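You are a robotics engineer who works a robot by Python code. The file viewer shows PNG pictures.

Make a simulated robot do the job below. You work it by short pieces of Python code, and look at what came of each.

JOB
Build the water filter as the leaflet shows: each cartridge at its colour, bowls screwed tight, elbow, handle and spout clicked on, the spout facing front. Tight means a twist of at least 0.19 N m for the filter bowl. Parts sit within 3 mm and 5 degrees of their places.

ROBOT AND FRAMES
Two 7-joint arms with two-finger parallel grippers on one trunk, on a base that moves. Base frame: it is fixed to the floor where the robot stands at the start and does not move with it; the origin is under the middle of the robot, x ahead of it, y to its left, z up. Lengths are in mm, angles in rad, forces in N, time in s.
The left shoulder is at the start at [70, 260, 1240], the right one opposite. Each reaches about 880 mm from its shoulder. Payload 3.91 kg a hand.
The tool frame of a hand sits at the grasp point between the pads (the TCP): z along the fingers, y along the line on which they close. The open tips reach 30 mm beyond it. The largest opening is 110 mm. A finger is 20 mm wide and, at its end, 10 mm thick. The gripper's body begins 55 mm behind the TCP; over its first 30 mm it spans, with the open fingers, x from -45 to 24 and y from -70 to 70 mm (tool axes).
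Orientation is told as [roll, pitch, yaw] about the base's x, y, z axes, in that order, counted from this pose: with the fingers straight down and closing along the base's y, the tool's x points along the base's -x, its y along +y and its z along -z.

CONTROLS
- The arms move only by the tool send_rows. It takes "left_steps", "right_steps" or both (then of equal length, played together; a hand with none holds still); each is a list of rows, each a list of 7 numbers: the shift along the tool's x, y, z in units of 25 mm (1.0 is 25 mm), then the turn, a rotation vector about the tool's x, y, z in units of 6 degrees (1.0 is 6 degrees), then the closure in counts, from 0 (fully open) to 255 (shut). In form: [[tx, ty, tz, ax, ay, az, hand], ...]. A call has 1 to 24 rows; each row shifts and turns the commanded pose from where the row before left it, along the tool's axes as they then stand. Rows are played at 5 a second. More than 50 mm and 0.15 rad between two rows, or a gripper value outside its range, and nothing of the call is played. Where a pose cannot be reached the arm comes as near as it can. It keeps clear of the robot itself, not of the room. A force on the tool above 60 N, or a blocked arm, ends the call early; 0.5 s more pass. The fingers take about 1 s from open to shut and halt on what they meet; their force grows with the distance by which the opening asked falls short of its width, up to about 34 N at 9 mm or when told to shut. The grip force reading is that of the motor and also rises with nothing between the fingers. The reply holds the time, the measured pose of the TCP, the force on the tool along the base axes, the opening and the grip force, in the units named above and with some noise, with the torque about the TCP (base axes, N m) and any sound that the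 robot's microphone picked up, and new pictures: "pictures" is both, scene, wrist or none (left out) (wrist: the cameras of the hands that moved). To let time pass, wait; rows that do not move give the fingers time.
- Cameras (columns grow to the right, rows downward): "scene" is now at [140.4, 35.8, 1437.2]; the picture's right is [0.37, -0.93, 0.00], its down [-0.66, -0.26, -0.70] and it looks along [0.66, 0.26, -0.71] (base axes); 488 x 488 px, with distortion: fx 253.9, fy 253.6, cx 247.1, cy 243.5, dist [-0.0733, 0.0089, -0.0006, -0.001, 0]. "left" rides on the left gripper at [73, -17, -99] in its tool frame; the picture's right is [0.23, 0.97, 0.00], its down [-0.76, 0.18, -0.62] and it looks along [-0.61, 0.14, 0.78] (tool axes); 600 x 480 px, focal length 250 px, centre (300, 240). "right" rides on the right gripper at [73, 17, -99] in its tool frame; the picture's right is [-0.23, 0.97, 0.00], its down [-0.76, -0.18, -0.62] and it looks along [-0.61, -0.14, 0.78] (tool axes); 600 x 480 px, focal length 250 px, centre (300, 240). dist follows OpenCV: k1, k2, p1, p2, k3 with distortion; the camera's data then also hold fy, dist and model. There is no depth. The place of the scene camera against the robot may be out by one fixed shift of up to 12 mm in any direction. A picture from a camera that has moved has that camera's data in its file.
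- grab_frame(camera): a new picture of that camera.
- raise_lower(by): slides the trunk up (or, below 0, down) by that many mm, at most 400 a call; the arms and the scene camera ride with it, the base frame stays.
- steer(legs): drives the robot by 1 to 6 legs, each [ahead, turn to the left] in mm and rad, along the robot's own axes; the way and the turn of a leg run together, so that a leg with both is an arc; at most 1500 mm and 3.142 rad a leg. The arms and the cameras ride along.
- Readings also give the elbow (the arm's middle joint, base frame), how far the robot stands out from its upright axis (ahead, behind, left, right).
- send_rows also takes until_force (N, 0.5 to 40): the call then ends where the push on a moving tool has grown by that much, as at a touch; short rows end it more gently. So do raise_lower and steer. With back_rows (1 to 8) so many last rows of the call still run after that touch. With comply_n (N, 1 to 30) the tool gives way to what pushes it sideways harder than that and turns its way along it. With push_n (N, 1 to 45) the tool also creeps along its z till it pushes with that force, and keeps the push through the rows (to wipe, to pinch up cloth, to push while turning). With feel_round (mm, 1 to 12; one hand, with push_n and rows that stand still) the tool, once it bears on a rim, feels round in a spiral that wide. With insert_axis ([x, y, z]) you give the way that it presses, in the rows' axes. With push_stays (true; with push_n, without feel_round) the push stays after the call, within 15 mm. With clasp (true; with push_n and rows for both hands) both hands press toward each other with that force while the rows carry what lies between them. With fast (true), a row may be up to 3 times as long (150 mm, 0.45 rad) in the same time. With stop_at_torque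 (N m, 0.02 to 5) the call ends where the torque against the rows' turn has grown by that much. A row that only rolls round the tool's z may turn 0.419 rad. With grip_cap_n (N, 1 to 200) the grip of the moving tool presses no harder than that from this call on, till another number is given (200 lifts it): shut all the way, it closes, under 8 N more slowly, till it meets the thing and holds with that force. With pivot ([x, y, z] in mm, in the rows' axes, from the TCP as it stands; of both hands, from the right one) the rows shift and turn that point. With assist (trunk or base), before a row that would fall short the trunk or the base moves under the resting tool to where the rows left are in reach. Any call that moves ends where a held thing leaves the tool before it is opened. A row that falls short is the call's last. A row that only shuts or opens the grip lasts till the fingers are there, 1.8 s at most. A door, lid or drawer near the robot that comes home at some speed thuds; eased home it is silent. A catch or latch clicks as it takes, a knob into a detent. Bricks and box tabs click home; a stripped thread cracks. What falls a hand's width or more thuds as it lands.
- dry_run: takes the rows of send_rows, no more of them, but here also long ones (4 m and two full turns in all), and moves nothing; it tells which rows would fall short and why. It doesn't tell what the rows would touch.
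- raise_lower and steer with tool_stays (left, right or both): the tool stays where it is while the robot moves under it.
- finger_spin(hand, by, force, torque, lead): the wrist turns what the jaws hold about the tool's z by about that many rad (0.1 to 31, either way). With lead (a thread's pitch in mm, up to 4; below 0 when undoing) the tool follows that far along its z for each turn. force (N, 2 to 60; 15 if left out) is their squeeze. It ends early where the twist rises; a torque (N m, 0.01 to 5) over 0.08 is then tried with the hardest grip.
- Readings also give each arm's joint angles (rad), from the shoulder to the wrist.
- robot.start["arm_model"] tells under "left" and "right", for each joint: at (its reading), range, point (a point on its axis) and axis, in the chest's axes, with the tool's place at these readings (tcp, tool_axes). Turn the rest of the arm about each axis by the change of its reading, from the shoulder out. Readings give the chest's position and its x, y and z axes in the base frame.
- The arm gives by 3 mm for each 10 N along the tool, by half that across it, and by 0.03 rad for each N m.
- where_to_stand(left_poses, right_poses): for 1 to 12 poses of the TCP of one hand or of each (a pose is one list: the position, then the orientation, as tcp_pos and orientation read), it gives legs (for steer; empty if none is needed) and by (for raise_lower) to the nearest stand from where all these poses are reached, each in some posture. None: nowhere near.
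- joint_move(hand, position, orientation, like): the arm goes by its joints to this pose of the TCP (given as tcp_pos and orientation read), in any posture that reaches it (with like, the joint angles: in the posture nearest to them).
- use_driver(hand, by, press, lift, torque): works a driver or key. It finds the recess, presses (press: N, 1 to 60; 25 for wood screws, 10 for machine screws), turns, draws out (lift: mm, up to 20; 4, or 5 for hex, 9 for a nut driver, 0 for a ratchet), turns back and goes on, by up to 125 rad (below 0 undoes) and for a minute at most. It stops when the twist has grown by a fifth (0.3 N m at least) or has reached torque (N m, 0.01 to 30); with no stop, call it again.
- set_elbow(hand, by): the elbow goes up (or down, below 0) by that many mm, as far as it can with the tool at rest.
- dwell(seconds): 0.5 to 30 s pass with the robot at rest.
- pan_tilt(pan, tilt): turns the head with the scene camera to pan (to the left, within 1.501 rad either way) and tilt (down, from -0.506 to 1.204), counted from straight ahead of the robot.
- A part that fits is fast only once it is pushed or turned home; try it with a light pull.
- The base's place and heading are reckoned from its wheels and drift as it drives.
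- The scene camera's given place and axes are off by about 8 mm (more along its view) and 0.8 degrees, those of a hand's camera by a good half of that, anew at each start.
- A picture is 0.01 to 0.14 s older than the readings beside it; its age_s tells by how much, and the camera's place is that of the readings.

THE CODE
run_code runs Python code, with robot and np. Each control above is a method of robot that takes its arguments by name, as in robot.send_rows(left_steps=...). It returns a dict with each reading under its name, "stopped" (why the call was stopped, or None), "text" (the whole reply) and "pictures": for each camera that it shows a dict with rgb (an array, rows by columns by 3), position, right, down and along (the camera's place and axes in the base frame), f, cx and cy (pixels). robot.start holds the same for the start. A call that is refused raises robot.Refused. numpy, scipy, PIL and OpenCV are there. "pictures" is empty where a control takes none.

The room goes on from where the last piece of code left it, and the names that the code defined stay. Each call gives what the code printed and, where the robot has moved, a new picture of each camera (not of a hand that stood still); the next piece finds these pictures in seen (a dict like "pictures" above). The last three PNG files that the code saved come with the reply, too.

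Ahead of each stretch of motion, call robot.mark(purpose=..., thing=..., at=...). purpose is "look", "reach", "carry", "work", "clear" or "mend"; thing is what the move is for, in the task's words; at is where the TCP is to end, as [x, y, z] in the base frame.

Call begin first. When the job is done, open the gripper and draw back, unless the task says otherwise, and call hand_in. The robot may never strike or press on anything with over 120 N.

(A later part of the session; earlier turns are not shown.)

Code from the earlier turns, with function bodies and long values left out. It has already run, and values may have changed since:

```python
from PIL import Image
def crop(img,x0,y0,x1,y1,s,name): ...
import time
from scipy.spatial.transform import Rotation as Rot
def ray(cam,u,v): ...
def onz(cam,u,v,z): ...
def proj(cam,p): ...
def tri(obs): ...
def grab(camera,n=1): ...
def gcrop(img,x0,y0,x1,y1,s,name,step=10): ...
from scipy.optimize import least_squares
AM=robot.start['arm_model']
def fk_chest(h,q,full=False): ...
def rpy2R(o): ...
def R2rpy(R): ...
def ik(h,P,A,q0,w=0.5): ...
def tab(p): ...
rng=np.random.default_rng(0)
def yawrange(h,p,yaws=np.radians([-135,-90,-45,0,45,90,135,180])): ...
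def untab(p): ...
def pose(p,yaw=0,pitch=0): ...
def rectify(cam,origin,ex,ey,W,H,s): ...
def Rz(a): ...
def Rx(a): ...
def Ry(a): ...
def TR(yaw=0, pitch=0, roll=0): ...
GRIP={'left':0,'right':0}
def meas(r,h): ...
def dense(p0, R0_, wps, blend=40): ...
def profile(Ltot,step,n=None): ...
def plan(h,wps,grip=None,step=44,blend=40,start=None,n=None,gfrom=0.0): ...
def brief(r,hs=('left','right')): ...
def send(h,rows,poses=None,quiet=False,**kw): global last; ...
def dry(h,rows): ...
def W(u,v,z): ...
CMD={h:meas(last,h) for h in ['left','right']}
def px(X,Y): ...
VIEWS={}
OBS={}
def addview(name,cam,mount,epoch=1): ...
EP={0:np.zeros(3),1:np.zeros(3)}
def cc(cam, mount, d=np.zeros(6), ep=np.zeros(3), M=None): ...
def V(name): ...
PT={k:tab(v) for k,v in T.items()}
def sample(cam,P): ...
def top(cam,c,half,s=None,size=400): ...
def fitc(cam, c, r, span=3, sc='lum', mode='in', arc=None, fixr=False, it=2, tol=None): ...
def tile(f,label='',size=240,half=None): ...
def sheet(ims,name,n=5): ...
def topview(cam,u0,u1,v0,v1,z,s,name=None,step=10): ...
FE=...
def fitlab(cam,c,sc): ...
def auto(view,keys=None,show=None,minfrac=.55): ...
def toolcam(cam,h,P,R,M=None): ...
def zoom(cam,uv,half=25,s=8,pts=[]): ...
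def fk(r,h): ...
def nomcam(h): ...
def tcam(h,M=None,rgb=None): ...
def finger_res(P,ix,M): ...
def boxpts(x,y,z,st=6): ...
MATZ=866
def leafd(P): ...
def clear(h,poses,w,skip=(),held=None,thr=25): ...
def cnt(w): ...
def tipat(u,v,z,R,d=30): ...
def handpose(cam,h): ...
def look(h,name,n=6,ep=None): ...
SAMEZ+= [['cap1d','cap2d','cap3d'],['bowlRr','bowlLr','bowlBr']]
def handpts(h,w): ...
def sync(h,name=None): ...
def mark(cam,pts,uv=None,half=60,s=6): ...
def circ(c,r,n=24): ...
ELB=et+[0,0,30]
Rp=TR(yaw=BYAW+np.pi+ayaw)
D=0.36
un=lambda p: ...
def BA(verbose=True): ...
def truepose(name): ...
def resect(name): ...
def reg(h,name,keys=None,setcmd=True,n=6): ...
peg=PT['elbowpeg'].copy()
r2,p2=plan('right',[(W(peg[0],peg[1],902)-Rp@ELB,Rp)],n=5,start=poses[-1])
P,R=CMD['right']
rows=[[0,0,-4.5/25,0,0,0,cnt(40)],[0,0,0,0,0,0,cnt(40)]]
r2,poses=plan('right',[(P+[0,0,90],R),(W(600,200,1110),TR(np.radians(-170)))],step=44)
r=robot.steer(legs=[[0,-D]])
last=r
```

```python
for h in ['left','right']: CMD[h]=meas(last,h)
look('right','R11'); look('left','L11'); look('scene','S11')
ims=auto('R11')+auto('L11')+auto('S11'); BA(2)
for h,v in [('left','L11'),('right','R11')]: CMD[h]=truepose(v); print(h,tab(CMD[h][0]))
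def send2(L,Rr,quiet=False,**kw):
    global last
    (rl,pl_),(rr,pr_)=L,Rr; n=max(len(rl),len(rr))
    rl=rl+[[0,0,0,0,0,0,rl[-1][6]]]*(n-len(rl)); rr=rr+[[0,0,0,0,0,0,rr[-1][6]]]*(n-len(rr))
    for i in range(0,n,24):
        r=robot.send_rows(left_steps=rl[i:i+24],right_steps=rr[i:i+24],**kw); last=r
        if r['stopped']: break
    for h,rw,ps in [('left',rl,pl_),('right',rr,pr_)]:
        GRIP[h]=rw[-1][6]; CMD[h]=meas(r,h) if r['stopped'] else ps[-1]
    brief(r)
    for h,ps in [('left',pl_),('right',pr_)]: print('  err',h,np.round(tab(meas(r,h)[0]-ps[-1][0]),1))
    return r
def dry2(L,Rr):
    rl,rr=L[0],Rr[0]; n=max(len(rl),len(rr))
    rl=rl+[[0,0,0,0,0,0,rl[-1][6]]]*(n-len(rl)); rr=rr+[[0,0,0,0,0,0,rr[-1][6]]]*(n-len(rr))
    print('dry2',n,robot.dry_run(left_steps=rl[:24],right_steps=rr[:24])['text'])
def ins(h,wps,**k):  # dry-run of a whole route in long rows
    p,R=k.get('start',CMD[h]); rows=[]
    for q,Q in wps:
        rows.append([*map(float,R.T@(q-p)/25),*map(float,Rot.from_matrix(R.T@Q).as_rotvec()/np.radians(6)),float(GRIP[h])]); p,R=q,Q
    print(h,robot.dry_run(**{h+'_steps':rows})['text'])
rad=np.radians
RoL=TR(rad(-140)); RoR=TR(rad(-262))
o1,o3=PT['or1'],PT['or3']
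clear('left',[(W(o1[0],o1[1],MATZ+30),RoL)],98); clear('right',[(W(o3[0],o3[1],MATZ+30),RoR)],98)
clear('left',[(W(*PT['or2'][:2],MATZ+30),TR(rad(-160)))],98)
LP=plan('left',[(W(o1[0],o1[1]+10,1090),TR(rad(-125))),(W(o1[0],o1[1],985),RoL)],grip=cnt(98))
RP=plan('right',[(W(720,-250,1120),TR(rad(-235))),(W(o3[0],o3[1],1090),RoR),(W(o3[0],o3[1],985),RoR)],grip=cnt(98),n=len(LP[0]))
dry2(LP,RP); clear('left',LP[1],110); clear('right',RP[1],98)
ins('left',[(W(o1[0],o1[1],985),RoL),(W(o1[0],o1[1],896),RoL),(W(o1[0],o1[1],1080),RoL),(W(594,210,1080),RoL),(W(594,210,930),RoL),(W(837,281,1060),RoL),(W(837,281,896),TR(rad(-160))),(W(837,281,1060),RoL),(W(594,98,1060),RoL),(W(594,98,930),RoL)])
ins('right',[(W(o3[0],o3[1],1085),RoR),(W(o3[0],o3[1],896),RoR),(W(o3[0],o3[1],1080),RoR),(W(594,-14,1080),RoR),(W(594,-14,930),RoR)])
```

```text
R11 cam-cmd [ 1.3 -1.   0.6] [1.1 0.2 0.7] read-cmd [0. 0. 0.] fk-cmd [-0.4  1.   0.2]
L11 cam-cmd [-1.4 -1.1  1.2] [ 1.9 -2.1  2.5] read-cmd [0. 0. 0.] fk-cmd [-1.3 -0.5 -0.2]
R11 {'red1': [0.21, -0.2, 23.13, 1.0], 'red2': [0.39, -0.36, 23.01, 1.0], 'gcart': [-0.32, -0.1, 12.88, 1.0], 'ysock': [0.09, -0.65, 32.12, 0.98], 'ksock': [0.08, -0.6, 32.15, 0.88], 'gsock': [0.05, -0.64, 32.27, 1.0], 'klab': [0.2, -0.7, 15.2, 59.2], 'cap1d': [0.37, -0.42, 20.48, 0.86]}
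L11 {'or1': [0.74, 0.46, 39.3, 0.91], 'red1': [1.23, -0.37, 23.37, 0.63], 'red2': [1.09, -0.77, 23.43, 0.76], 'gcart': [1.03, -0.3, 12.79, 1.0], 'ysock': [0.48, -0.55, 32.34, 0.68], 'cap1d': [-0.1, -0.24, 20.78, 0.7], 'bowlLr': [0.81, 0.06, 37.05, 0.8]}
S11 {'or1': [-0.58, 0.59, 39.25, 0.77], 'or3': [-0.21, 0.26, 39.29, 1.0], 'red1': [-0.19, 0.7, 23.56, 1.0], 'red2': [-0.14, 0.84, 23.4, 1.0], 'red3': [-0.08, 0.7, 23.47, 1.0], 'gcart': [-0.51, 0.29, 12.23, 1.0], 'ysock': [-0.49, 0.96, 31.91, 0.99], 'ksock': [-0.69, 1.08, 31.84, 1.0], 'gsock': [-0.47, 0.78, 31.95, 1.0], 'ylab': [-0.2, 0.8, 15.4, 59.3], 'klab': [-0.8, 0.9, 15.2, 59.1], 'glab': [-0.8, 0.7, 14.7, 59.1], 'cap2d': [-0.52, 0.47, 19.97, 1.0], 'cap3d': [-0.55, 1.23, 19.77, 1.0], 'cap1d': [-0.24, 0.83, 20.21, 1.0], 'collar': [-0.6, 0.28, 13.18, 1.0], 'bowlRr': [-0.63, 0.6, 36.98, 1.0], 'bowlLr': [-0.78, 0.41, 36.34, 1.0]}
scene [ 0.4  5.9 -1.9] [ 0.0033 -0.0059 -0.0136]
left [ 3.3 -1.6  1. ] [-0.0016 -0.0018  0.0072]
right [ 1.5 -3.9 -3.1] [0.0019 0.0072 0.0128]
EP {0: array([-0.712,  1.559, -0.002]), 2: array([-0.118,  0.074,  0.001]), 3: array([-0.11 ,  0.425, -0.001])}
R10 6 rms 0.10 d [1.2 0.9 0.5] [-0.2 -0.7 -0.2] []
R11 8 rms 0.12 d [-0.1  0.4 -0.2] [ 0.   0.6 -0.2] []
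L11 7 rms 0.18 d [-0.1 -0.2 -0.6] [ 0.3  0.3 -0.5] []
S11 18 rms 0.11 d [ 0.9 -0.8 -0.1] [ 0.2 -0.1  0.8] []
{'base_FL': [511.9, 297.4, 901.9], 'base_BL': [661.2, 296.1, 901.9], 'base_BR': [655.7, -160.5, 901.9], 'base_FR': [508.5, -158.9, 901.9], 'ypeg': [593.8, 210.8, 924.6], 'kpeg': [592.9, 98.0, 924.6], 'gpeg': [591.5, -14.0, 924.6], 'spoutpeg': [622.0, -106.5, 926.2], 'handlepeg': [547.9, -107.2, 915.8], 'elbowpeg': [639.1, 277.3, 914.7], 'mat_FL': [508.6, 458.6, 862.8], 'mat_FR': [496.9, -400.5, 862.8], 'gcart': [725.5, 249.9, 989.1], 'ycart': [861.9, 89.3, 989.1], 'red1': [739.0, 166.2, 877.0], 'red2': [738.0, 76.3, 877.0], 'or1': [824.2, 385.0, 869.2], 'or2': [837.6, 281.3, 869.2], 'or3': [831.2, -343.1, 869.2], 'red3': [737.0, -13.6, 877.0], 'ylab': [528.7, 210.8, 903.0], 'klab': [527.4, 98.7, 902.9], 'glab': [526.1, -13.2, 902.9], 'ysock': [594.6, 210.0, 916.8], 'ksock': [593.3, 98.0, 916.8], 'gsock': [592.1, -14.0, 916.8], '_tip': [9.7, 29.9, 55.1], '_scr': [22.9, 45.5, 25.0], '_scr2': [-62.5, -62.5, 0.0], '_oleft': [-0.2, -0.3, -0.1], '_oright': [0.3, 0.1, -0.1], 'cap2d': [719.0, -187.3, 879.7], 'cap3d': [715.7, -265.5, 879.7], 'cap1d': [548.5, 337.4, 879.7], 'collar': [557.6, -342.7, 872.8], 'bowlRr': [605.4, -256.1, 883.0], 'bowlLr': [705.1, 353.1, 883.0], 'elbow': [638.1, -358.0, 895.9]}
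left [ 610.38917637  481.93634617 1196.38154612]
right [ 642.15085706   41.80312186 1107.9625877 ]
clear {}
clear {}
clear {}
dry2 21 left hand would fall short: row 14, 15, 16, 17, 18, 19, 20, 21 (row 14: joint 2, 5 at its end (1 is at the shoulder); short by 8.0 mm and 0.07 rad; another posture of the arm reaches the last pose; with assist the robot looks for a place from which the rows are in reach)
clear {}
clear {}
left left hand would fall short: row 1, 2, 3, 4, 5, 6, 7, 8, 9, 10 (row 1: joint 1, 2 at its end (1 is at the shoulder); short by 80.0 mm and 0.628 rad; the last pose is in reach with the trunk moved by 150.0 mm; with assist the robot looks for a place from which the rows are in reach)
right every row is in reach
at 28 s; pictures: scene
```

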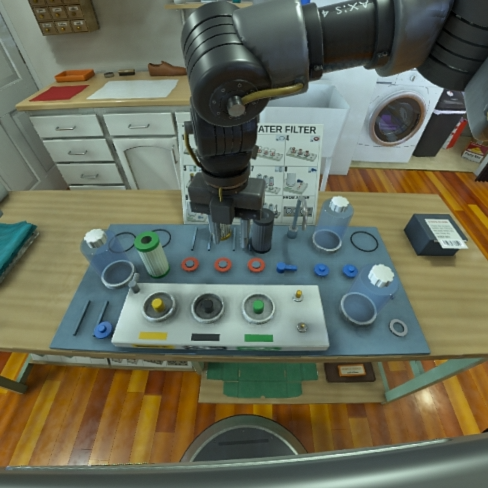

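```python
def axes0(h):
    m=AM[h]; R=np.eye(3); out=[]
    for i in range(7):
        a=np.array(m['axis'][i]); out.append(R@a); R=R@Rot.from_rotvec(a/np.linalg.norm(a)*(0-m['at'][i])).as_matrix()
    return np.round(out,2).tolist()
print(axes0('left')); print(axes0('right'))
def tochest(P,R,r=None):
    r=r or last; C=np.array(r['chest axes']).T; U,_,Vt=np.linalg.svd(C); C=U@Vt
    return C.T@(P-np.array(r['chest position'])),C.T@R
def margin(h,q):
    lo,hi=np.array(AM[h]['range']).T; return np.minimum(q-lo,hi-q)
qL=np.array(last['left_joint angles'])
tgt=(W(o1[0],o1[1]+10,1110),RoL)
sols=[]
for t in range(40):
    lo,hi=np.array(AM['left']['range']).T
    q,e=ik('left',*tochest(*tgt),rng.uniform(lo,hi),w=0.02)
    if e<.5: sols.append(q)
C=np.array(last['chest axes']).T; c0=np.array(last['chest position'])
for q in sorted(sols,key=lambda q:np.abs(q-qL).max()):
    path=np.array([tab(c0+C@fk_chest('left',qL+(q-qL)*a)[0]) for a in np.linspace(0,1,11)])
    print(np.round(q,2),'margin %.2f'%margin('left',q).min(),'elbow',np.round(tab(c0+C@fk_chest('left',q,True)[2][3])),'zmin %.0f vmax %.0f umin %.0f zmax %.0f'%(path[:,2].min(),path[:,1].max(),path[:,0].min(),path[:,2].max()))
```

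```text
[[0.0, -1.0, -0.0], [1.0, 0.0, 0.0], [-0.0, -0.0, 1.0], [0.0, -1.0, -0.0], [1.0, 0.0, 0.0], [0.0, -1.0, -0.0], [-0.0, -0.0, 1.0]]
[[0.0, -1.0, -0.0], [-1.0, -0.0, -0.0], [0.0, 0.0, -1.0], [0.0, -1.0, -0.0], [-1.0, -0.0, -0.0], [0.0, -1.0, -0.0], [0.0, 0.0, -1.0]]
[ 2.13 -0.03  2.57  1.13  0.86  0.89  1.06] margin 0.00 elbow [ 576.  302. 1419.] zmin 931 vmax 837 umin 10 zmax 1677
[ 1.97 -0.07  2.13  0.88  1.42  0.64  1.47] margin 0.04 elbow [ 599.  294. 1371.] zmin 955 vmax 907 umin 86 zmax 1685
[ 1.95 -0.08  2.09  0.86  1.47  0.6   1.5 ] margin 0.00 elbow [ 600.  295. 1366.] zmin 958 vmax 914 umin 96 zmax 1686
[ 2.    0.34 -2.28  0.9  -1.4   0.66 -0.46] margin 0.06 elbow [ 576.  399. 1373.] zmin 912 vmax 644 umin 520 zmax 1196
[ 1.99  0.34 -2.24  0.88 -1.43  0.63 -0.48] margin 0.03 elbow [ 578.  399. 1370.] zmin 912 vmax 647 umin 520 zmax 1196
[ 1.99  0.34 -2.24  0.87 -1.44  0.63 -0.49] margin 0.03 elbow [ 578.  399. 1370.] zmin 912 vmax 647 umin 520 zmax 1196
[ 1.99  0.34 -2.24  0.87 -1.44  0.63 -0.49] margin 0.03 elbow [ 578.  399. 1369.] zmin 912 vmax 648 umin 520 zmax 1196
[ 1.98  0.34 -2.23  0.87 -1.45  0.62 -0.49] margin 0.02 elbow [ 578.  399. 1368.] zmin 912 vmax 648 umin 520 zmax 1196
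[ 1.98  0.34 -2.21  0.86 -1.46  0.6  -0.51] margin 0.00 elbow [ 579.  399. 1366.] zmin 912 vmax 650 umin 520 zmax 1196
[ 1.98  0.34 -2.2   0.85 -1.47  0.6  -0.51] margin 0.00 elbow [ 579.  399. 1366.] zmin 912 vmax 650 umin 520 zmax 1196
[ 1.98  0.34 -2.2   0.85 -1.47  0.6  -0.51] margin 0.00 elbow [ 579.  399. 1366.] zmin 912 vmax 650 umin 520 zmax 1196
at 28 s; pictures: none, as the robot has not moved
```

```python
def ikm(h,P,A,q0):
    lo,hi=np.array(AM[h]['range']).T; q0=np.clip(q0,lo+1e-2,hi-1e-2)
    def f(q):
        p,a=fk_chest(h,q); m=np.minimum(q-lo,hi-q); m[3]=q[3]-0.2
        return np.r_[p-P,200*Rot.from_matrix(a@A.T).as_rotvec(),1.0*np.exp(-m*5)]
    s=least_squares(f,q0,bounds=(lo,hi),max_nfev=150)
    return s.x,np.linalg.norm(s.fun[:6])
keyp=[('left','or1 low',(824,385,896),-140),('left','or1 hi',(824,385,1075),-140),('left','or2 low',(838,281,896),-160),('left','or2 hi',(838,281,1040),-160),('left','ycart',(862,89,995),-180),('left','ycart hi',(840,89,1070),-180),('left','gsock',(592,-14,1050),-200),('left','ysock hi',(594,210,1225),-180),('left','cap1',(548,337,912),-180),
 ('right','or3 low',(831,-343,896),-262),('right','or3 hi',(831,-343,1075),-262),('right','kcart',(820,-33,995),-180),('right','bowlB',(829,-228,1036),-180),('right','bowlB hi',(829,-228,1100),-180),('right','ksock hi',(593,98,1225),-180),('right','ksock',(593,98,1040),-180),('right','gsock hi',(592,-14,1225),-180),('right','spout',(862,-128,915),-180),('right','spout hi',(862,-128,990),-180),('right','collar',(558,-343,896),-180)]
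for h,n,p,y in keyp:
    s=''
    for dz in (0,50,100,150):
        P,A=tochest(W(*p)-[0,0,dz],TR(rad(y)))
        q,e=ikm(h,P,A,np.array([1.9,0.3,-2.2,1.3,-1.1,0.5,0.]))
        s+=' | %s m%.2f j4 %.2f j2 %.2f'%('ok' if e<.7 else 'XX',margin(h,q).min(),q[3],q[1])
    print(h,n.ljust(9),s)
```

```text
left or1 low    | ok m0.36 j4 0.93 j2 0.38 | ok m0.39 j4 0.80 j2 0.35 | ok m0.40 j4 0.61 j2 0.28 | ok m0.15 j4 0.41 j2 0.17
left or1 hi     | ok m0.22 j4 1.03 j2 0.35 | ok m0.27 j4 1.05 j2 0.38 | ok m0.30 j4 1.03 j2 0.40 | ok m0.34 j4 0.97 j2 0.39
left or2 low    | ok m0.36 j4 0.89 j2 0.19 | ok m0.38 j4 0.76 j2 0.15 | ok m0.34 j4 0.56 j2 0.08 | ok m0.03 j4 0.36 j2 -0.02
left or2 hi     | ok m0.28 j4 1.03 j2 0.19 | ok m0.32 j4 1.02 j2 0.21 | ok m0.34 j4 0.97 j2 0.20 | ok m0.36 j4 0.88 j2 0.19
left ycart      | XX m0.00 j4 0.52 j2 -0.33 | XX m0.00 j4 0.47 j2 -0.33 | XX m0.00 j4 0.42 j2 -0.33 | XX m0.00 j4 0.38 j2 -0.32
left ycart hi   | ok m0.15 j4 0.74 j2 -0.25 | ok m0.17 j4 0.74 j2 -0.23 | ok m0.17 j4 0.70 j2 -0.23 | ok m0.14 j4 0.61 j2 -0.26
left gsock      | ok m0.25 j4 1.85 j2 -0.15 | ok m0.23 j4 1.83 j2 -0.17 | ok m0.22 j4 1.79 j2 -0.18 | ok m0.21 j4 1.73 j2 -0.19
left ysock hi   | ok m0.40 j4 2.08 j2 0.41 | ok m0.35 j4 2.16 j2 0.42 | ok m0.30 j4 2.22 j2 0.41 | ok m0.27 j4 2.24 j2 0.41
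left cap1       | ok m0.20 j4 2.31 j2 0.79 | ok m0.29 j4 2.22 j2 0.79 | ok m0.40 j4 2.11 j2 0.78 | ok m0.46 j4 1.98 j2 0.77
right or3 low    | ok m0.37 j4 1.11 j2 0.56 | ok m0.41 j4 1.01 j2 0.53 | ok m0.44 j4 0.87 j2 0.49 | ok m0.47 j4 0.66 j2 0.40
right or3 hi     | ok m0.22 j4 1.20 j2 0.52 | ok m0.27 j4 1.22 j2 0.55 | ok m0.31 j4 1.20 j2 0.57 | ok m0.34 j4 1.15 j2 0.57
right kcart      | ok m0.36 j4 1.10 j2 -0.03 | ok m0.37 j4 1.05 j2 -0.03 | ok m0.36 j4 0.97 j2 -0.04 | ok m0.33 j4 0.84 j2 -0.07
right bowlB      | ok m0.31 j4 1.30 j2 0.37 | ok m0.34 j4 1.29 j2 0.39 | ok m0.36 j4 1.24 j2 0.39 | ok m0.39 j4 1.17 j2 0.38
right bowlB hi   | ok m0.27 j4 1.27 j2 0.34 | ok m0.30 j4 1.30 j2 0.37 | ok m0.33 j4 1.29 j2 0.38 | ok m0.36 j4 1.26 j2 0.39
right ksock hi   | ok m0.26 j4 1.64 j2 -0.14 | ok m0.26 j4 1.71 j2 -0.14 | ok m0.25 j4 1.76 j2 -0.16 | ok m0.23 j4 1.78 j2 -0.17
right ksock      | ok m0.22 j4 1.78 j2 -0.18 | ok m0.20 j4 1.76 j2 -0.20 | ok m0.19 j4 1.71 j2 -0.21 | ok m0.18 j4 1.64 j2 -0.22
right gsock hi   | ok m0.45 j4 1.95 j2 0.14 | ok m0.48 j4 2.03 j2 0.13 | ok m0.43 j4 2.08 j2 0.11 | ok m0.41 j4 2.10 j2 0.08
right spout      | ok m0.35 j4 0.87 j2 0.09 | ok m0.37 j4 0.75 j2 0.06 | ok m0.32 j4 0.56 j2 -0.01 | ok m0.04 j4 0.38 j2 -0.10
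right spout hi   | ok m0.32 j4 0.97 j2 0.10 | ok m0.34 j4 0.92 j2 0.09 | ok m0.36 j4 0.82 j2 0.07 | ok m0.37 j4 0.66 j2 0.03
right collar     | ok m0.20 j4 2.31 j2 1.05 | ok m0.30 j4 2.21 j2 1.04 | ok m0.42 j4 2.10 j2 1.02 | ok m0.52 j4 1.96 j2 0.99
at 28 s; pictures: none, as the robot has not moved
```

```python
tp,tR=W(745,470,1165),TR(rad(-120))
q,e=ikm('left',*tochest(tp,tR),np.array([2.1,0.5,-2.3,1.2,-1.2,0.6,-0.3])); print(np.round(q,2),e)
path=np.array([tab(c0+C@fk_chest('left',qL+(q-qL)*a)[0]) for a in np.linspace(0,1,11)]); print(np.round(path).tolist())
robot.mark(purpose='reach',thing='O-ring',at=list(map(float,W(o1[0],o1[1],MATZ+30))))
try:
    r=robot.joint_move(hand='left',position=list(map(float,tp)),orientation=list(map(float,R2rpy(tR))),like=list(map(float,q))); last=r; brief(r)
    CMD['left']=(tp,tR)
except robot.Refused as e: print('refused',e)
```

```text
[ 2.28  0.57 -2.44  1.29 -1.34  0.67 -0.05] 0.010858967710142156
[[610.0, 483.0, 1196.0], [564.0, 571.0, 1196.0], [523.0, 620.0, 1156.0], [509.0, 628.0, 1094.0], [525.0, 600.0, 1033.0], [563.0, 550.0, 990.0], [608.0, 493.0, 974.0], [650.0, 448.0, 981.0], [689.0, 427.0, 1011.0], [723.0, 435.0, 1070.0], [745.0, 470.0, 1165.0]]
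t 34.1 stopped: None
left tab [ 744.9  471.2 1164.8] rpy [0.001, -0.002, -1.788] F [-0.2, -0.6, 0.1] M [-0.02, 0.03, -0.02] w 110.1 g 0.0 q [2.283, 0.579, -2.426, 1.283, -1.354, 0.668, -0.061]
right tab [ 641.    42.7 1107.1] rpy [0.005, -0.001, -3.014] F [0.0, 0.4, 0.6] M [-0.02, -0.05, 0.01] w 39.7 g 0.0 q [2.094, -0.007, -1.817, 1.747, -1.232, 0.475, 0.438]
at 34 s; pictures: scene, left
```

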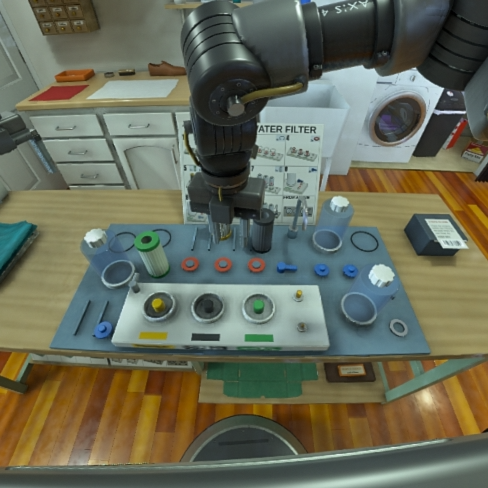

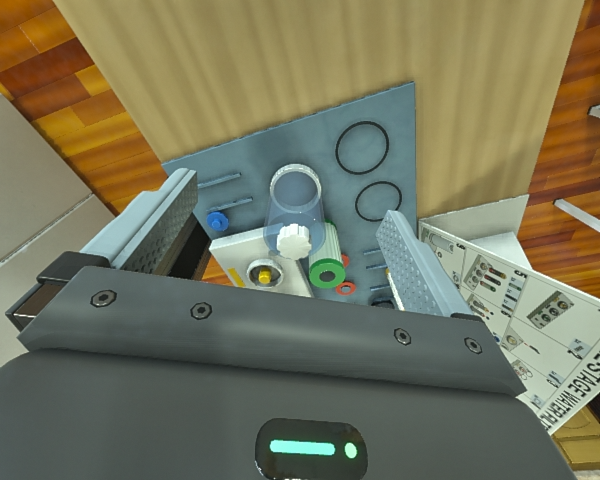

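```python
look('left','L12'); ims=auto('L12'); sheet(ims,'a.png',8); BA(1)
print({k:np.round(PT[k],1) for k in ['or1','or2','or3']})
CMD['left']=(truepose('L12')[0],CMD['left'][1])
o1,o3=PT['or1'].copy(),PT['or3'].copy()
RP=plan('right',[(W(720,-250,1120),TR(rad(-235))),(W(o3[0],o3[1],1090),RoR),(W(o3[0],o3[1],945),RoR)],grip=cnt(98))
LP=plan('left',[(W(o1[0],o1[1]+5,1080),RoL),(W(o1[0],o1[1],945),RoL)],grip=cnt(98),n=12)
dry2(LP,RP); clear('left',LP[1],98); clear('right',RP[1],98)
```

```text
L12 cam-cmd [-1.   2.1  1. ] [-2.7 -2.  -1.3] read-cmd [-0.1  1.2 -0.2] fk-cmd [-0.1  1.1  0.4]
code17:16: RuntimeWarning: invalid value encountered in scalar divide
  j=(sg*g).argmax(); w=np.clip(sg*g-.3*sg*g[j],0,None)*(np.abs(x-x[j])<4); out.append((w*x).sum()/w.sum())
L12 {'or1': [-0.72, 1.92, 39.4, 1.0], 'or2': [-0.41, 1.76, 39.37, 0.88], 'red2': [-1.04, 1.3, 23.39, 0.99], 'gcart': [-1.44, 1.02, 12.57, 1.0], 'ysock': [-1.41, 1.74, 31.94, 0.86], 'ylab': [-1.2, 1.5, 13.7, 58.4], 'cap1d': [-1.25, 1.62, 20.47, 0.9], 'bowlLr': [-1.17, 1.33, 37.08, 0.81]}
scene [ 0.3  6.  -2.2] [ 0.0034 -0.0059 -0.0135]
left [ 3.6 -1.6  1. ] [-0.0017 -0.0017  0.0071]
right [ 1.5 -3.9 -3.1] [0.0019 0.0072 0.0128]
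EP {0: array([-0.884,  1.537, -0.002]), 2: array([-0.073,  0.262,  0.001]), 3: array([ 0.169,  0.31 , -0.001])}
R11 8 rms 0.12 d [-0.4  0.7 -0.2] [ 0.3  0.6 -0. ] []
L11 7 rms 0.17 d [-0.4 -0.1 -0.5] [ 0.5  0.4 -0.5] []
S11 18 rms 0.11 d [ 0.7 -0.6 -0.1] [0.2 0.  1. ] []
L12 8 rms 0.11 d [ 0.6 -0.4 -0.3] [-0.2 -0.1  0.3] []
{'or1': array([824.7, 385.5, 868.7]), 'or2': array([838.3, 281.7, 868.7]), 'or3': array([ 831.6, -343.4,  868.7])}
dry2 15 every row is in reach
clear {}
clear {}
at 34 s; pictures: scene, a.png
```

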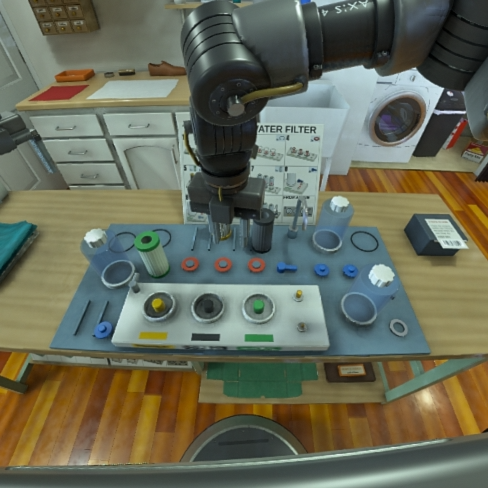

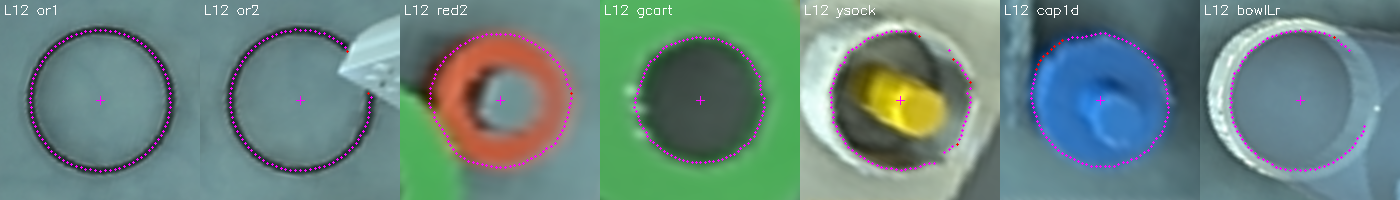

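```python
robot.mark(purpose='reach',thing='O-rings',at=list(map(float,W(o1[0],o1[1],MATZ+30))))
r=send2(LP,RP)
ims=reg('left','L13',['or1','or2','bowlLr'])+reg('right','R13',['or3','cap3d','cap2d'])
sheet(ims,'a.png',8)
sheet([top(V('L13'),PT['or1'],55,size=700)[0],top(V('R13'),PT['or3'],55,size=700)[0]],'b.png',2)
```

```text
t 37.5 stopped: None
left tab [826.4 383.9 943. ] rpy [0.002, 0.001, -2.131] F [0.1, 0.1, -0.2] M [0.02, 0.05, 0.0] w 98.2 g 0.1 q [1.731, 0.393, -2.218, 0.993, -1.136, 0.436, -0.276]
right tab [ 833.5 -340.9  946.6] rpy [-0.001, 0.002, 2.021] F [-0.4, -0.2, 0.3] M [-0.01, 0.03, -0.02] w 97.6 g 0.2 q [1.78, 0.559, -2.211, 1.175, -1.141, 0.361, 0.552]
  >> left joints allow a turn about the tool's z of: [2.967, -3.491]
  >> right joints allow a turn about the tool's z of: [2.618, -3.665]
  err left [ 1.7 -1.6 -2. ]
  err right [2.  2.4 1.6]
L13 cam-cmd [ 0.3 -0.8 -1.1] [-2.9 -2.   3.2] read-cmd [ 1.7 -1.6 -2. ] fk-cmd [ 2.  -3.  -1.3]
L13 {'or1': [-2.6, -0.8, 38.35, 0.77], 'or2': [-2.06, -0.14, 39.74, 0.56]}
L13 resect 2 [ 1.9  1.2 -0.2] [ 0.3 -0.6  0. ] res 0.7
 true [827.8 384.7 943.7] vs plan [ 3.1 -0.8 -1.3] [-2.8 -2.7  2.4]
R13 cam-cmd [2.2 2.7 4. ] [-0.3  1.6  2.3] read-cmd [2.  2.4 1.6] fk-cmd [1.8 3.1 3.9]
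R13 {'or3': [-0.89, -1.23, 39.61, 0.62]}
R13 resect 1 [0.4 1.  0.2] [ 0.4 -0.1 -0.1] res 0.4
 true [ 834.4 -340.5  949.3] vs plan [2.8 2.8 4.3] [0.1 1.4 1.4]
at 37 s; pictures: scene, right, left, a.png, b.png
```

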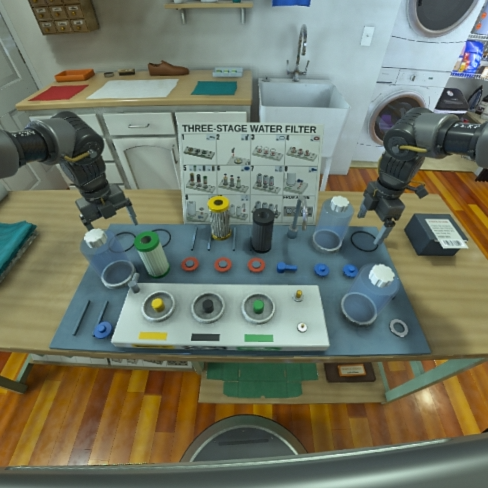

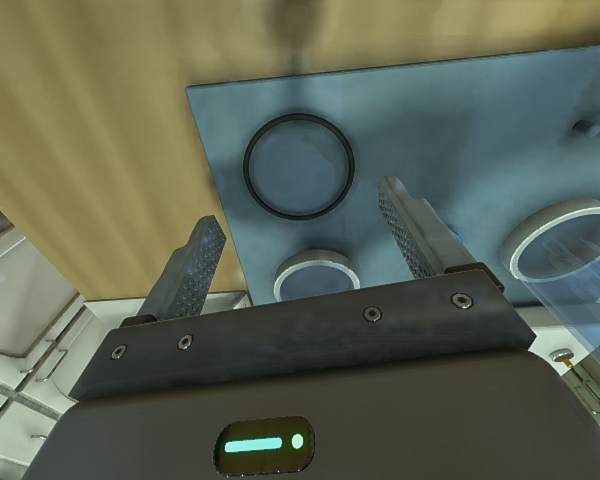

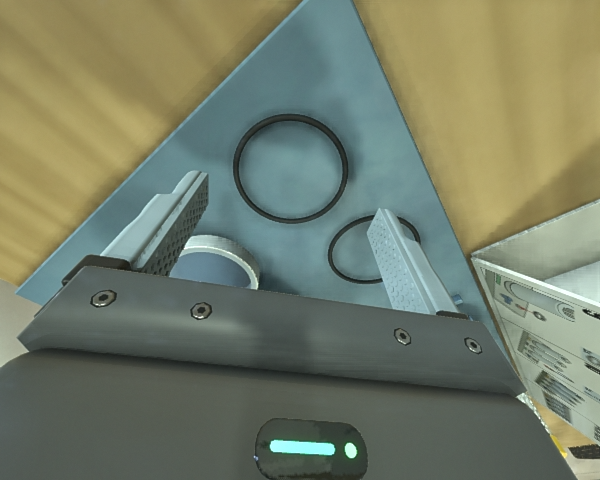

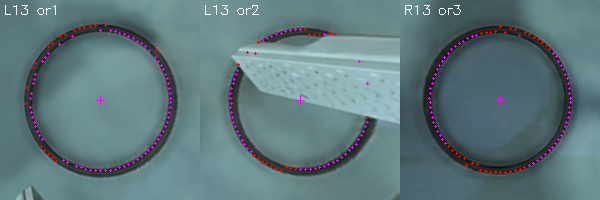

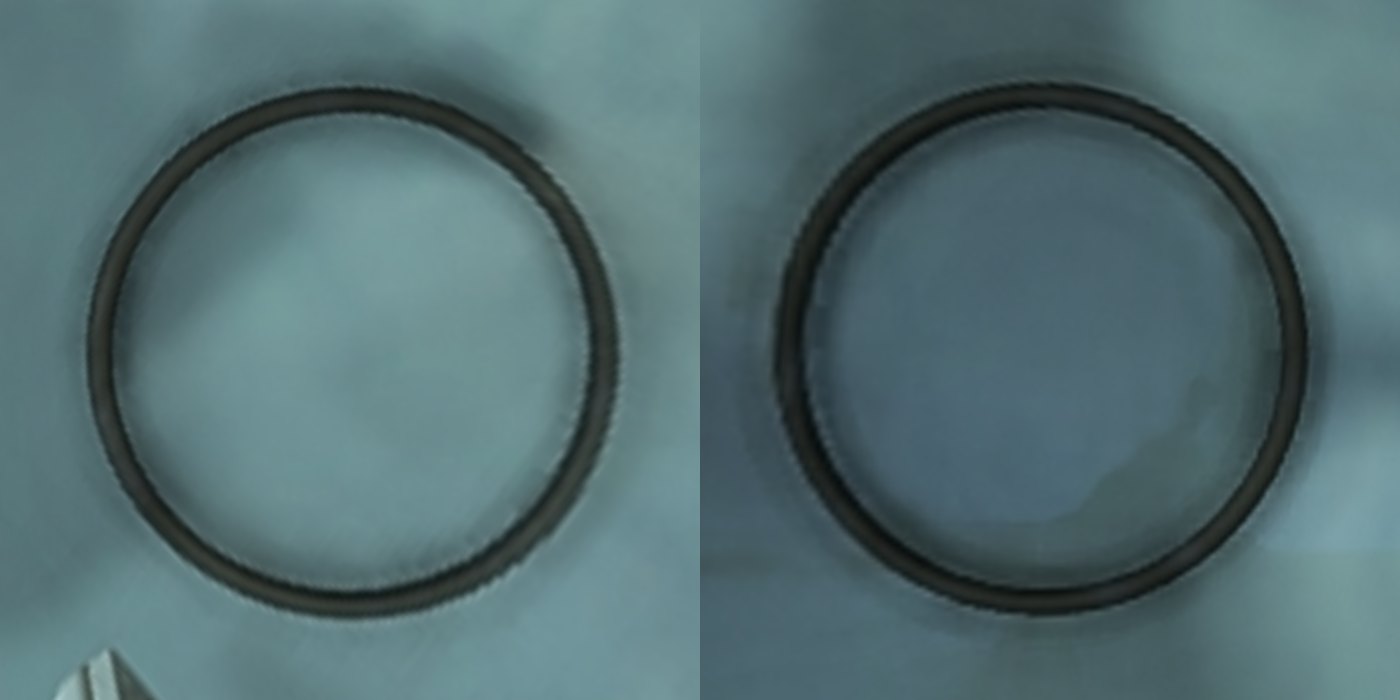

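```python
_fitc=fitc
def fitring(cam,c,span=4,arc=None):
    f=_fitc(cam,c,41.5,span=span*.6,sc='dark',mode='in',arc=arc,it=3)
    if f is None: return None
    g=_fitc(cam,f['c'],37.3,span=2,sc='dark',mode='out',arc=arc)
    if g is None: return None
    o=dict(f); o.update(c=(f['c']+g['c'])/2,r=(f['r']+g['r'])/2,frac=(f['frac']+g['frac'])/2,Q=np.vstack([f['Q'],g['Q']]),inl=np.r_[f['inl'],g['inl']]); return o
def fitc(cam,c,r,**k):
    if k.get('mode')=='line' and r>38 and np.linalg.norm(np.array(c)-cam['position'])<330: return fitring(cam,c,k.get('span',4),k.get('arc'))
    return _fitc(cam,c,r,**k)
ims=auto('L13',['or1','or2'])+auto('R13',['or3']); sheet(ims,'a.png',8); BA(1)
print({k:np.round(PT[k],1) for k in ['or1','or2','or3']})
for h,v in [('left','L13'),('right','R13')]: CMD[h]=truepose(v); print(h,np.round(tab(CMD[h][0]),1))
o1,o3=PT['or1'].copy(),PT['or3'].copy()
LP=plan('left',[(W(o1[0],o1[1],o1[2]+34),RoL)],n=3); RP=plan('right',[(W(o3[0],o3[1],o3[2]+34),RoR)],n=3)
r=send2(LP,RP)
ims=reg('left','L14',['or1'],setcmd='full')+reg('right','R14',['or3'],setcmd='full')
```

```text
L13 {'or1': [-0.33, -0.21, 39.66, 0.99], 'or2': [-0.39, -1.06, 39.72, 0.63]}
R13 {'or3': [0.21, 1.4, 39.78, 0.99]}
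scene [ 0.3  6.1 -2.3] [ 0.0035 -0.006  -0.0137]
left [ 3.7 -1.8  1. ] [-0.0018 -0.0018  0.007 ]
right [ 1.5 -3.8 -3.2] [0.0019 0.0074 0.0126]
EP {0: array([-0.82 ,  1.465, -0.002]), 2: array([-0.115,  0.151,  0.001]), 3: array([ 0.518,  0.402, -0.001])}
S11 18 rms 0.11 d [ 0.5 -0.7 -0.1] [0.2 0.1 1.1] []
L12 8 rms 0.13 d [ 0.2 -0.9 -0.3] [-0.6  0.2  0.1] []
L13 2 rms 0.19 d [ 1.1  0.6 -0.4] [ 0.5 -0.4  0.2] []
R13 1 rms 0.00 d [-0.1  0.1  0. ] [0. 0. 0.] []
{'or1': array([824.2, 385.3, 869.2]), 'or2': array([837.8, 281.5, 869.2]), 'or3': array([ 831.3, -343.1,  869.2])}
left [827.4 384.4 943.3]
right [ 834.  -341.4  949.2]
t 38.5 stopped: None
left tab [821.2 384.2 902.8] rpy [-0.004, 0.003, -2.138] F [-0.2, 0.1, -0.5] M [-0.01, -0.03, 0.02] w 98.2 g 0.1 q [1.658, 0.391, -2.218, 0.972, -1.089, 0.4, -0.278]
right tab [ 828.8 -342.6  898.8] rpy [-0.003, 0.0, 2.021] F [1.4, 0.6, 1.9] M [-0.02, 0.1, -0.02] w 97.1 g 0.1 q [1.682, 0.564, -2.203, 1.152, -1.075, 0.309, 0.552]
  >> left joints allow a turn about the tool's z of: [2.967, -3.491]
  >> right joints allow a turn about the tool's z of: [2.618, -3.665]
  err left [-3.  -1.1 -0.4]
  err right [-2.5  0.5 -4.4]
L14 cam-cmd [-3.9  2.2 -0.4] [ 3.8  1.4 -0.3] read-cmd [-3.  -1.1 -0.4] fk-cmd [-2.5 -1.2  0.6]
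L14 {}
 true [821.4 387.  902.8] vs plan [-2.8  1.6 -0.4] [ 3.8  1.4 -1.2]
R14 cam-cmd [-1.3 -1.  -3.8] [-0.8  0.5  1.3] read-cmd [-2.5  0.5 -4.4] fk-cmd [-3.5 -1.  -4.6]
R14 {'or3': [1.42, -1.32, 39.37, 0.96]}
R14 resect 1 [-1.6  0.6  0.3] [0.2 0.4 0.2] res 0.2
 true [ 828.8 -343.7  900. ] vs plan [-2.5 -0.6 -3.2] [-0.4  0.8  0.6]
at 39 s; pictures: scene, right, left, a.png
```

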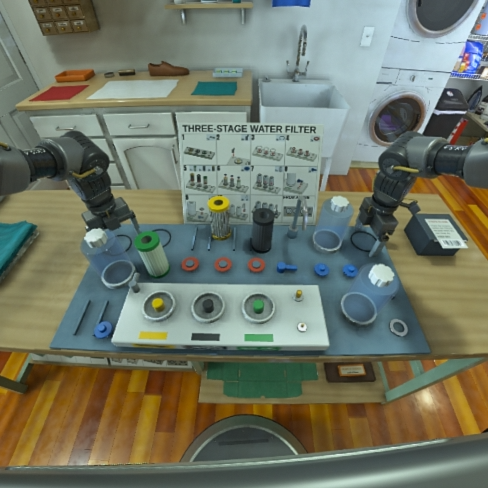

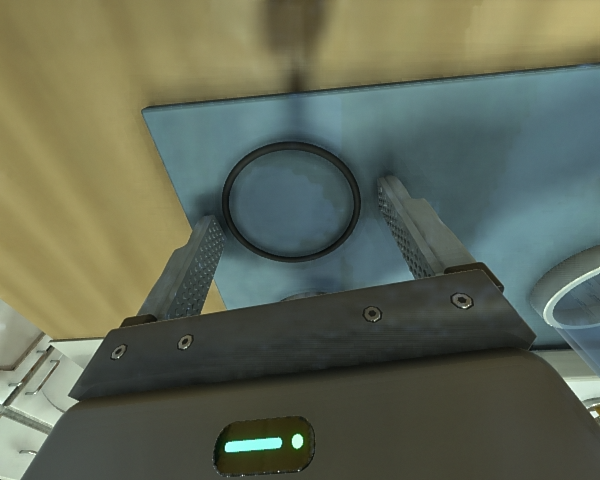

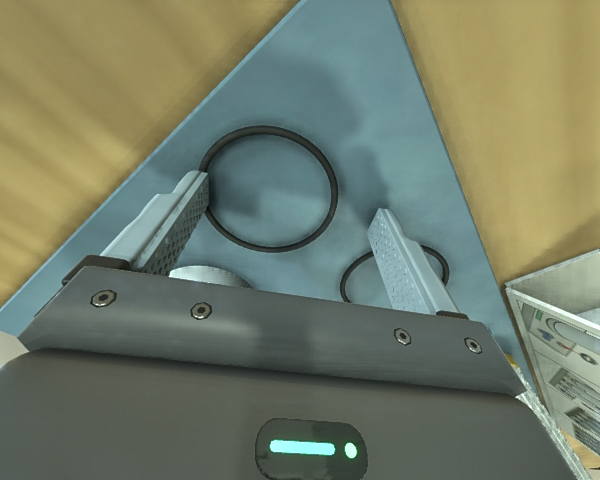

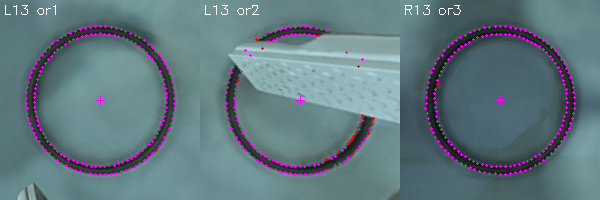

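```python
look('scene','S14'); look('left','L14b')
a=topview(V('L13'),740,920,220,470,869,2.6); b=topview(V('L14'),740,920,220,470,869,2.6); c=topview(V('S11'),740,920,220,470,869,2.6); d=topview(V('S14'),740,920,220,470,869,2.6)
sheet([a,b,c,d],'a.png',2)
Image.fromarray(mark(V('L14b'),circ(PT['or1'],39.5),half=110,s=4)).save('b.png')
```

```text
L14b cam-cmd [-1.1  0.6  0. ] [-0.1  0.   1. ] read-cmd [-0.1 -2.8 -0. ] fk-cmd [ 0.3 -2.8  1. ]
at 39 s; pictures: a.png, b.png
```

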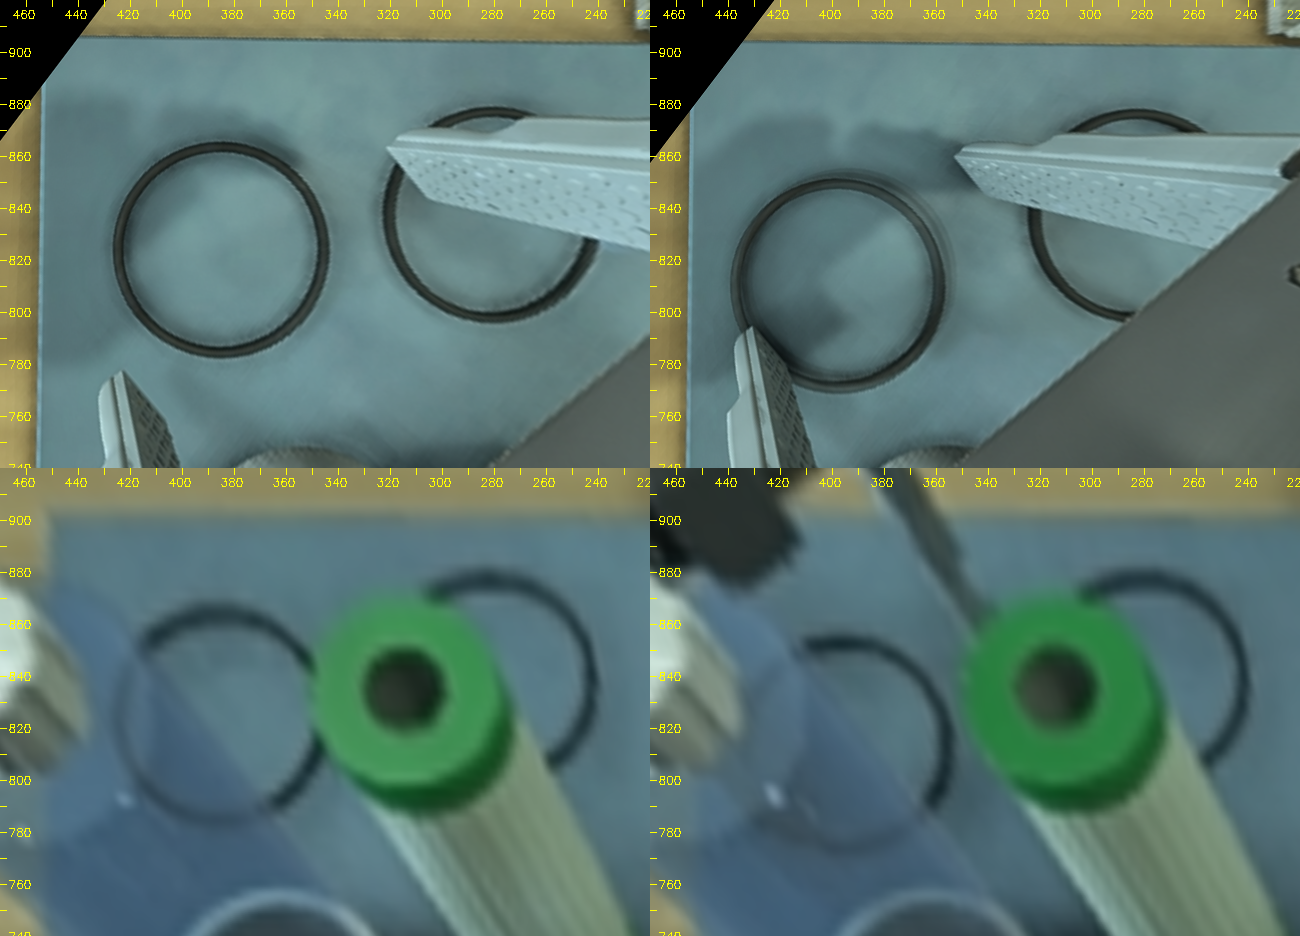

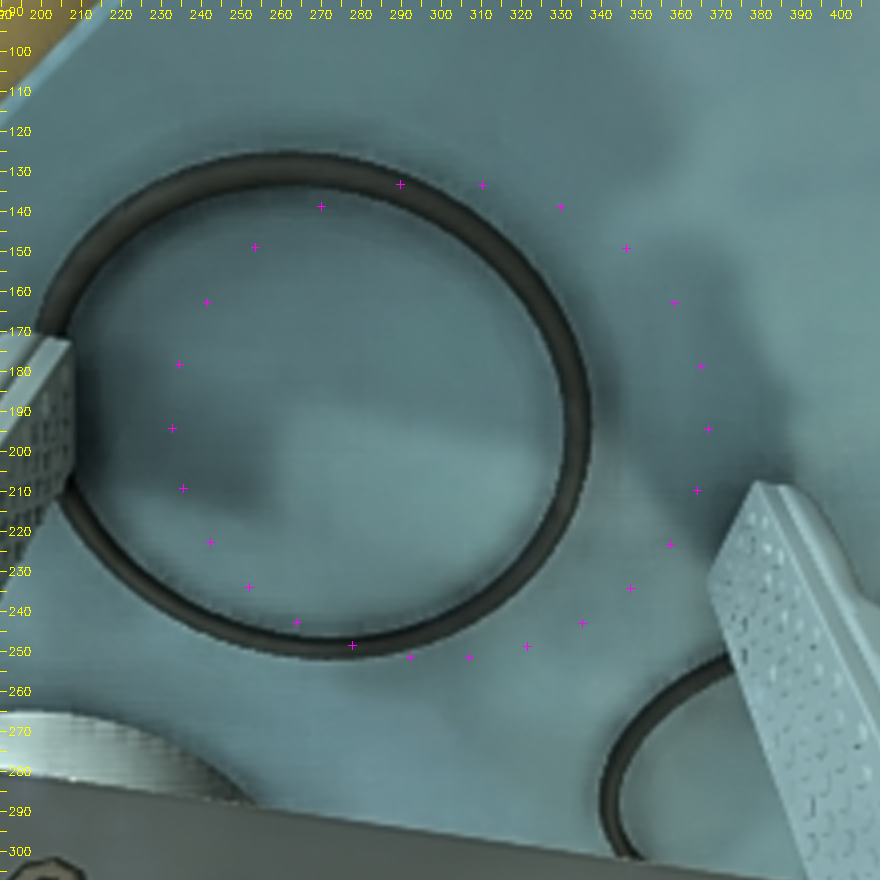

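```python
def retire(k):
    # a part has moved: keep its old observations under another name
    new=k+'_old%d'%len(PT); PT[new]=PT[k].copy()
    for key in list(OBS):
        if key[1]==k: OBS[(key[0],new)]=OBS.pop(key)
    for g in SAMEZ:
        if k in g: g[g.index(k)]=new
    FE.pop(k,None)
retire('or1')
auto('L14b',['or2']); resect('L14b')
f=fitring(V('L14b'),[811,398,869.2],span=6); print(f['c'],f['r'],f['frac']); o1=f['c'].copy()
CMD['left']=truepose('L14b'); print(np.round(tab(CMD['left'][0]),1))
P,R=CMD['left']
robot.mark(purpose='mend',thing='O-ring',at=list(map(float,W(o1[0],o1[1],897.5))))
rows,poses=plan('left',[(P+[0,0,6],RoL),(W(o1[0],o1[1],tab(P)[2]+6),RoL),(W(o1[0],o1[1],tab(P)[2]+1),RoL)],grip=cnt(104),n=5,blend=4)
rows+=[[0,0,0,0,0,0,rows[-1][6]]]*2
rr,pr=plan('right',[(W(o3[0],o3[1],901),RoR)],n=2)
r=send2((rows,poses),(rr,pr))
look('left','L15'); f=fitring(V('L15'),o1,span=6); print(f['c'],f['r'],f['frac'],np.round(tab(truepose('L15')[0]),1))
ims=reg('right','R15',['or3'],setcmd=False)
```

```text
L14b {}
[810.43964195 398.26411928 869.2       ] 39.097805819035315 0.8500000000000001
[821.4 387.  902.8]
t 40.1 stopped: None
left tab [810.9 396.8 906.5] rpy [-0.005, 0.002, -2.135] F [-0.2, -0.4, 0.7] M [0.0, 0.0, 0.07] w 104.0 g 0.0 q [1.676, 0.443, -2.204, 1.044, -1.094, 0.367, -0.271]
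right tab [ 831.5 -344.   899.3] rpy [-0.001, 0.001, 2.021] F [-0.5, 0.9, -0.5] M [0.0, -0.02, 0.02] w 97.7 g 0.0 q [1.681, 0.555, -2.204, 1.131, -1.077, 0.319, 0.543]
  >> left joints allow a turn about the tool's z of: [2.967, -3.491]
  >> right joints allow a turn about the tool's z of: [2.618, -3.665]
  err left [ 0.5 -1.4  2.7]
  err right [ 0.2 -0.8 -1.7]
L15 cam-cmd [-0.3 -1.4  4.6] [ 0.6  0.1 -0.4] read-cmd [ 0.5 -1.4  2.7] fk-cmd [ 0.9 -2.9  3.8]
[801.57551475 402.61133152 869.2       ] 39.048456324265246 0.5722222222222222 [811.3 396.3 908.3]
R15 cam-cmd [ 0.4  0.2 -2.2] [ 0.4 -0.3  1.4] read-cmd [ 0.2 -0.8 -1.7] fk-cmd [ 0.5 -0.8 -1.1]
R15 {'or3': [0.05, -0.3, 39.17, 0.96]}
R15 resect 1 [-0.1  0.2  0.1] [0.1 0.  0. ] res 0.0
 true [ 831.9 -343.4  899.2] vs plan [ 0.6 -0.3 -1.8] [ 0.5 -0.3  0.4]
at 40 s; pictures: scene, right, left
```

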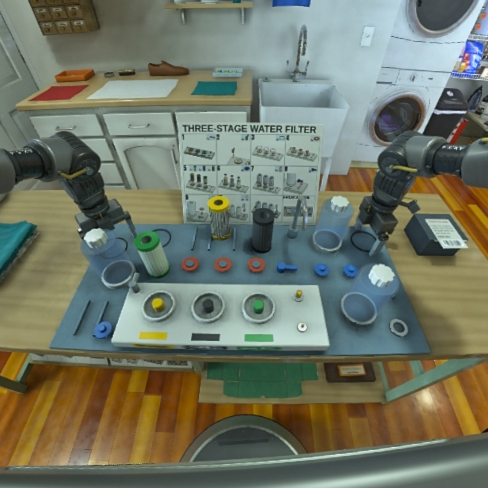

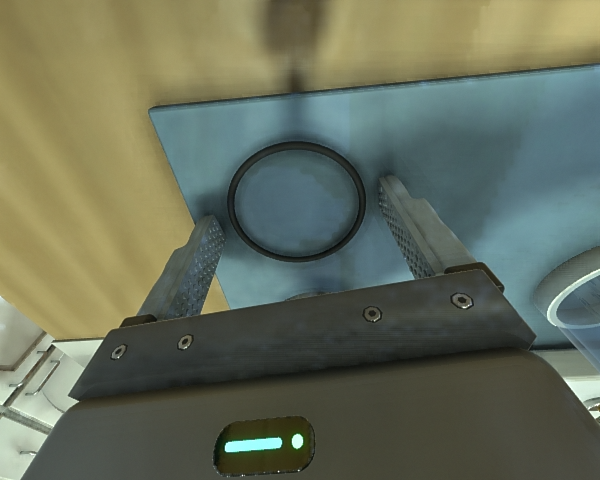

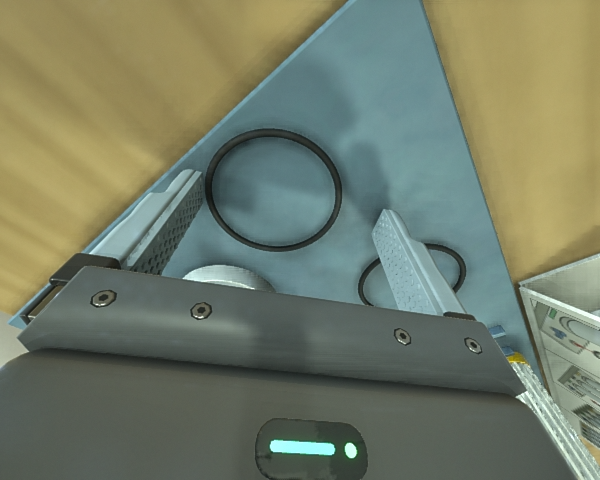

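```python
c=np.array([801.6,402.6,869.2]); ims=[]
for i in range(5):
    g=robot.grab_frame(camera='left')['pictures']['left']; cam=cc(g,'left',ep=EP[3])
    f=fitring(cam,c,span=6); c=f['c']; print(np.round(c,2),round(f['r'],2),round(f['frac'],2),g['position'],g['age_s']); ims.append(tile(f,str(i),330))
    time.sleep(.4)
sheet(ims,'a.png',5)
Image.fromarray(zoom(g,(275,190),100,5)).save('b.png')
```

```text
[800.5 403.1 869.2] 39.72 0.99 [ 675.1  695.8 1007.4] 0.116
[800.5 403.1 869.2] 39.72 0.98 [ 675.1  695.8 1007.4] 0.116
[800.5  403.09 869.2 ] 39.72 0.99 [ 675.1  695.8 1007.4] 0.116
[800.5  403.09 869.2 ] 39.72 0.99 [ 675.1  695.8 1007.4] 0.116
[800.5  403.09 869.2 ] 39.72 0.98 [ 675.1  695.8 1007.4] 0.116
at 40 s; pictures: a.png, b.png
```

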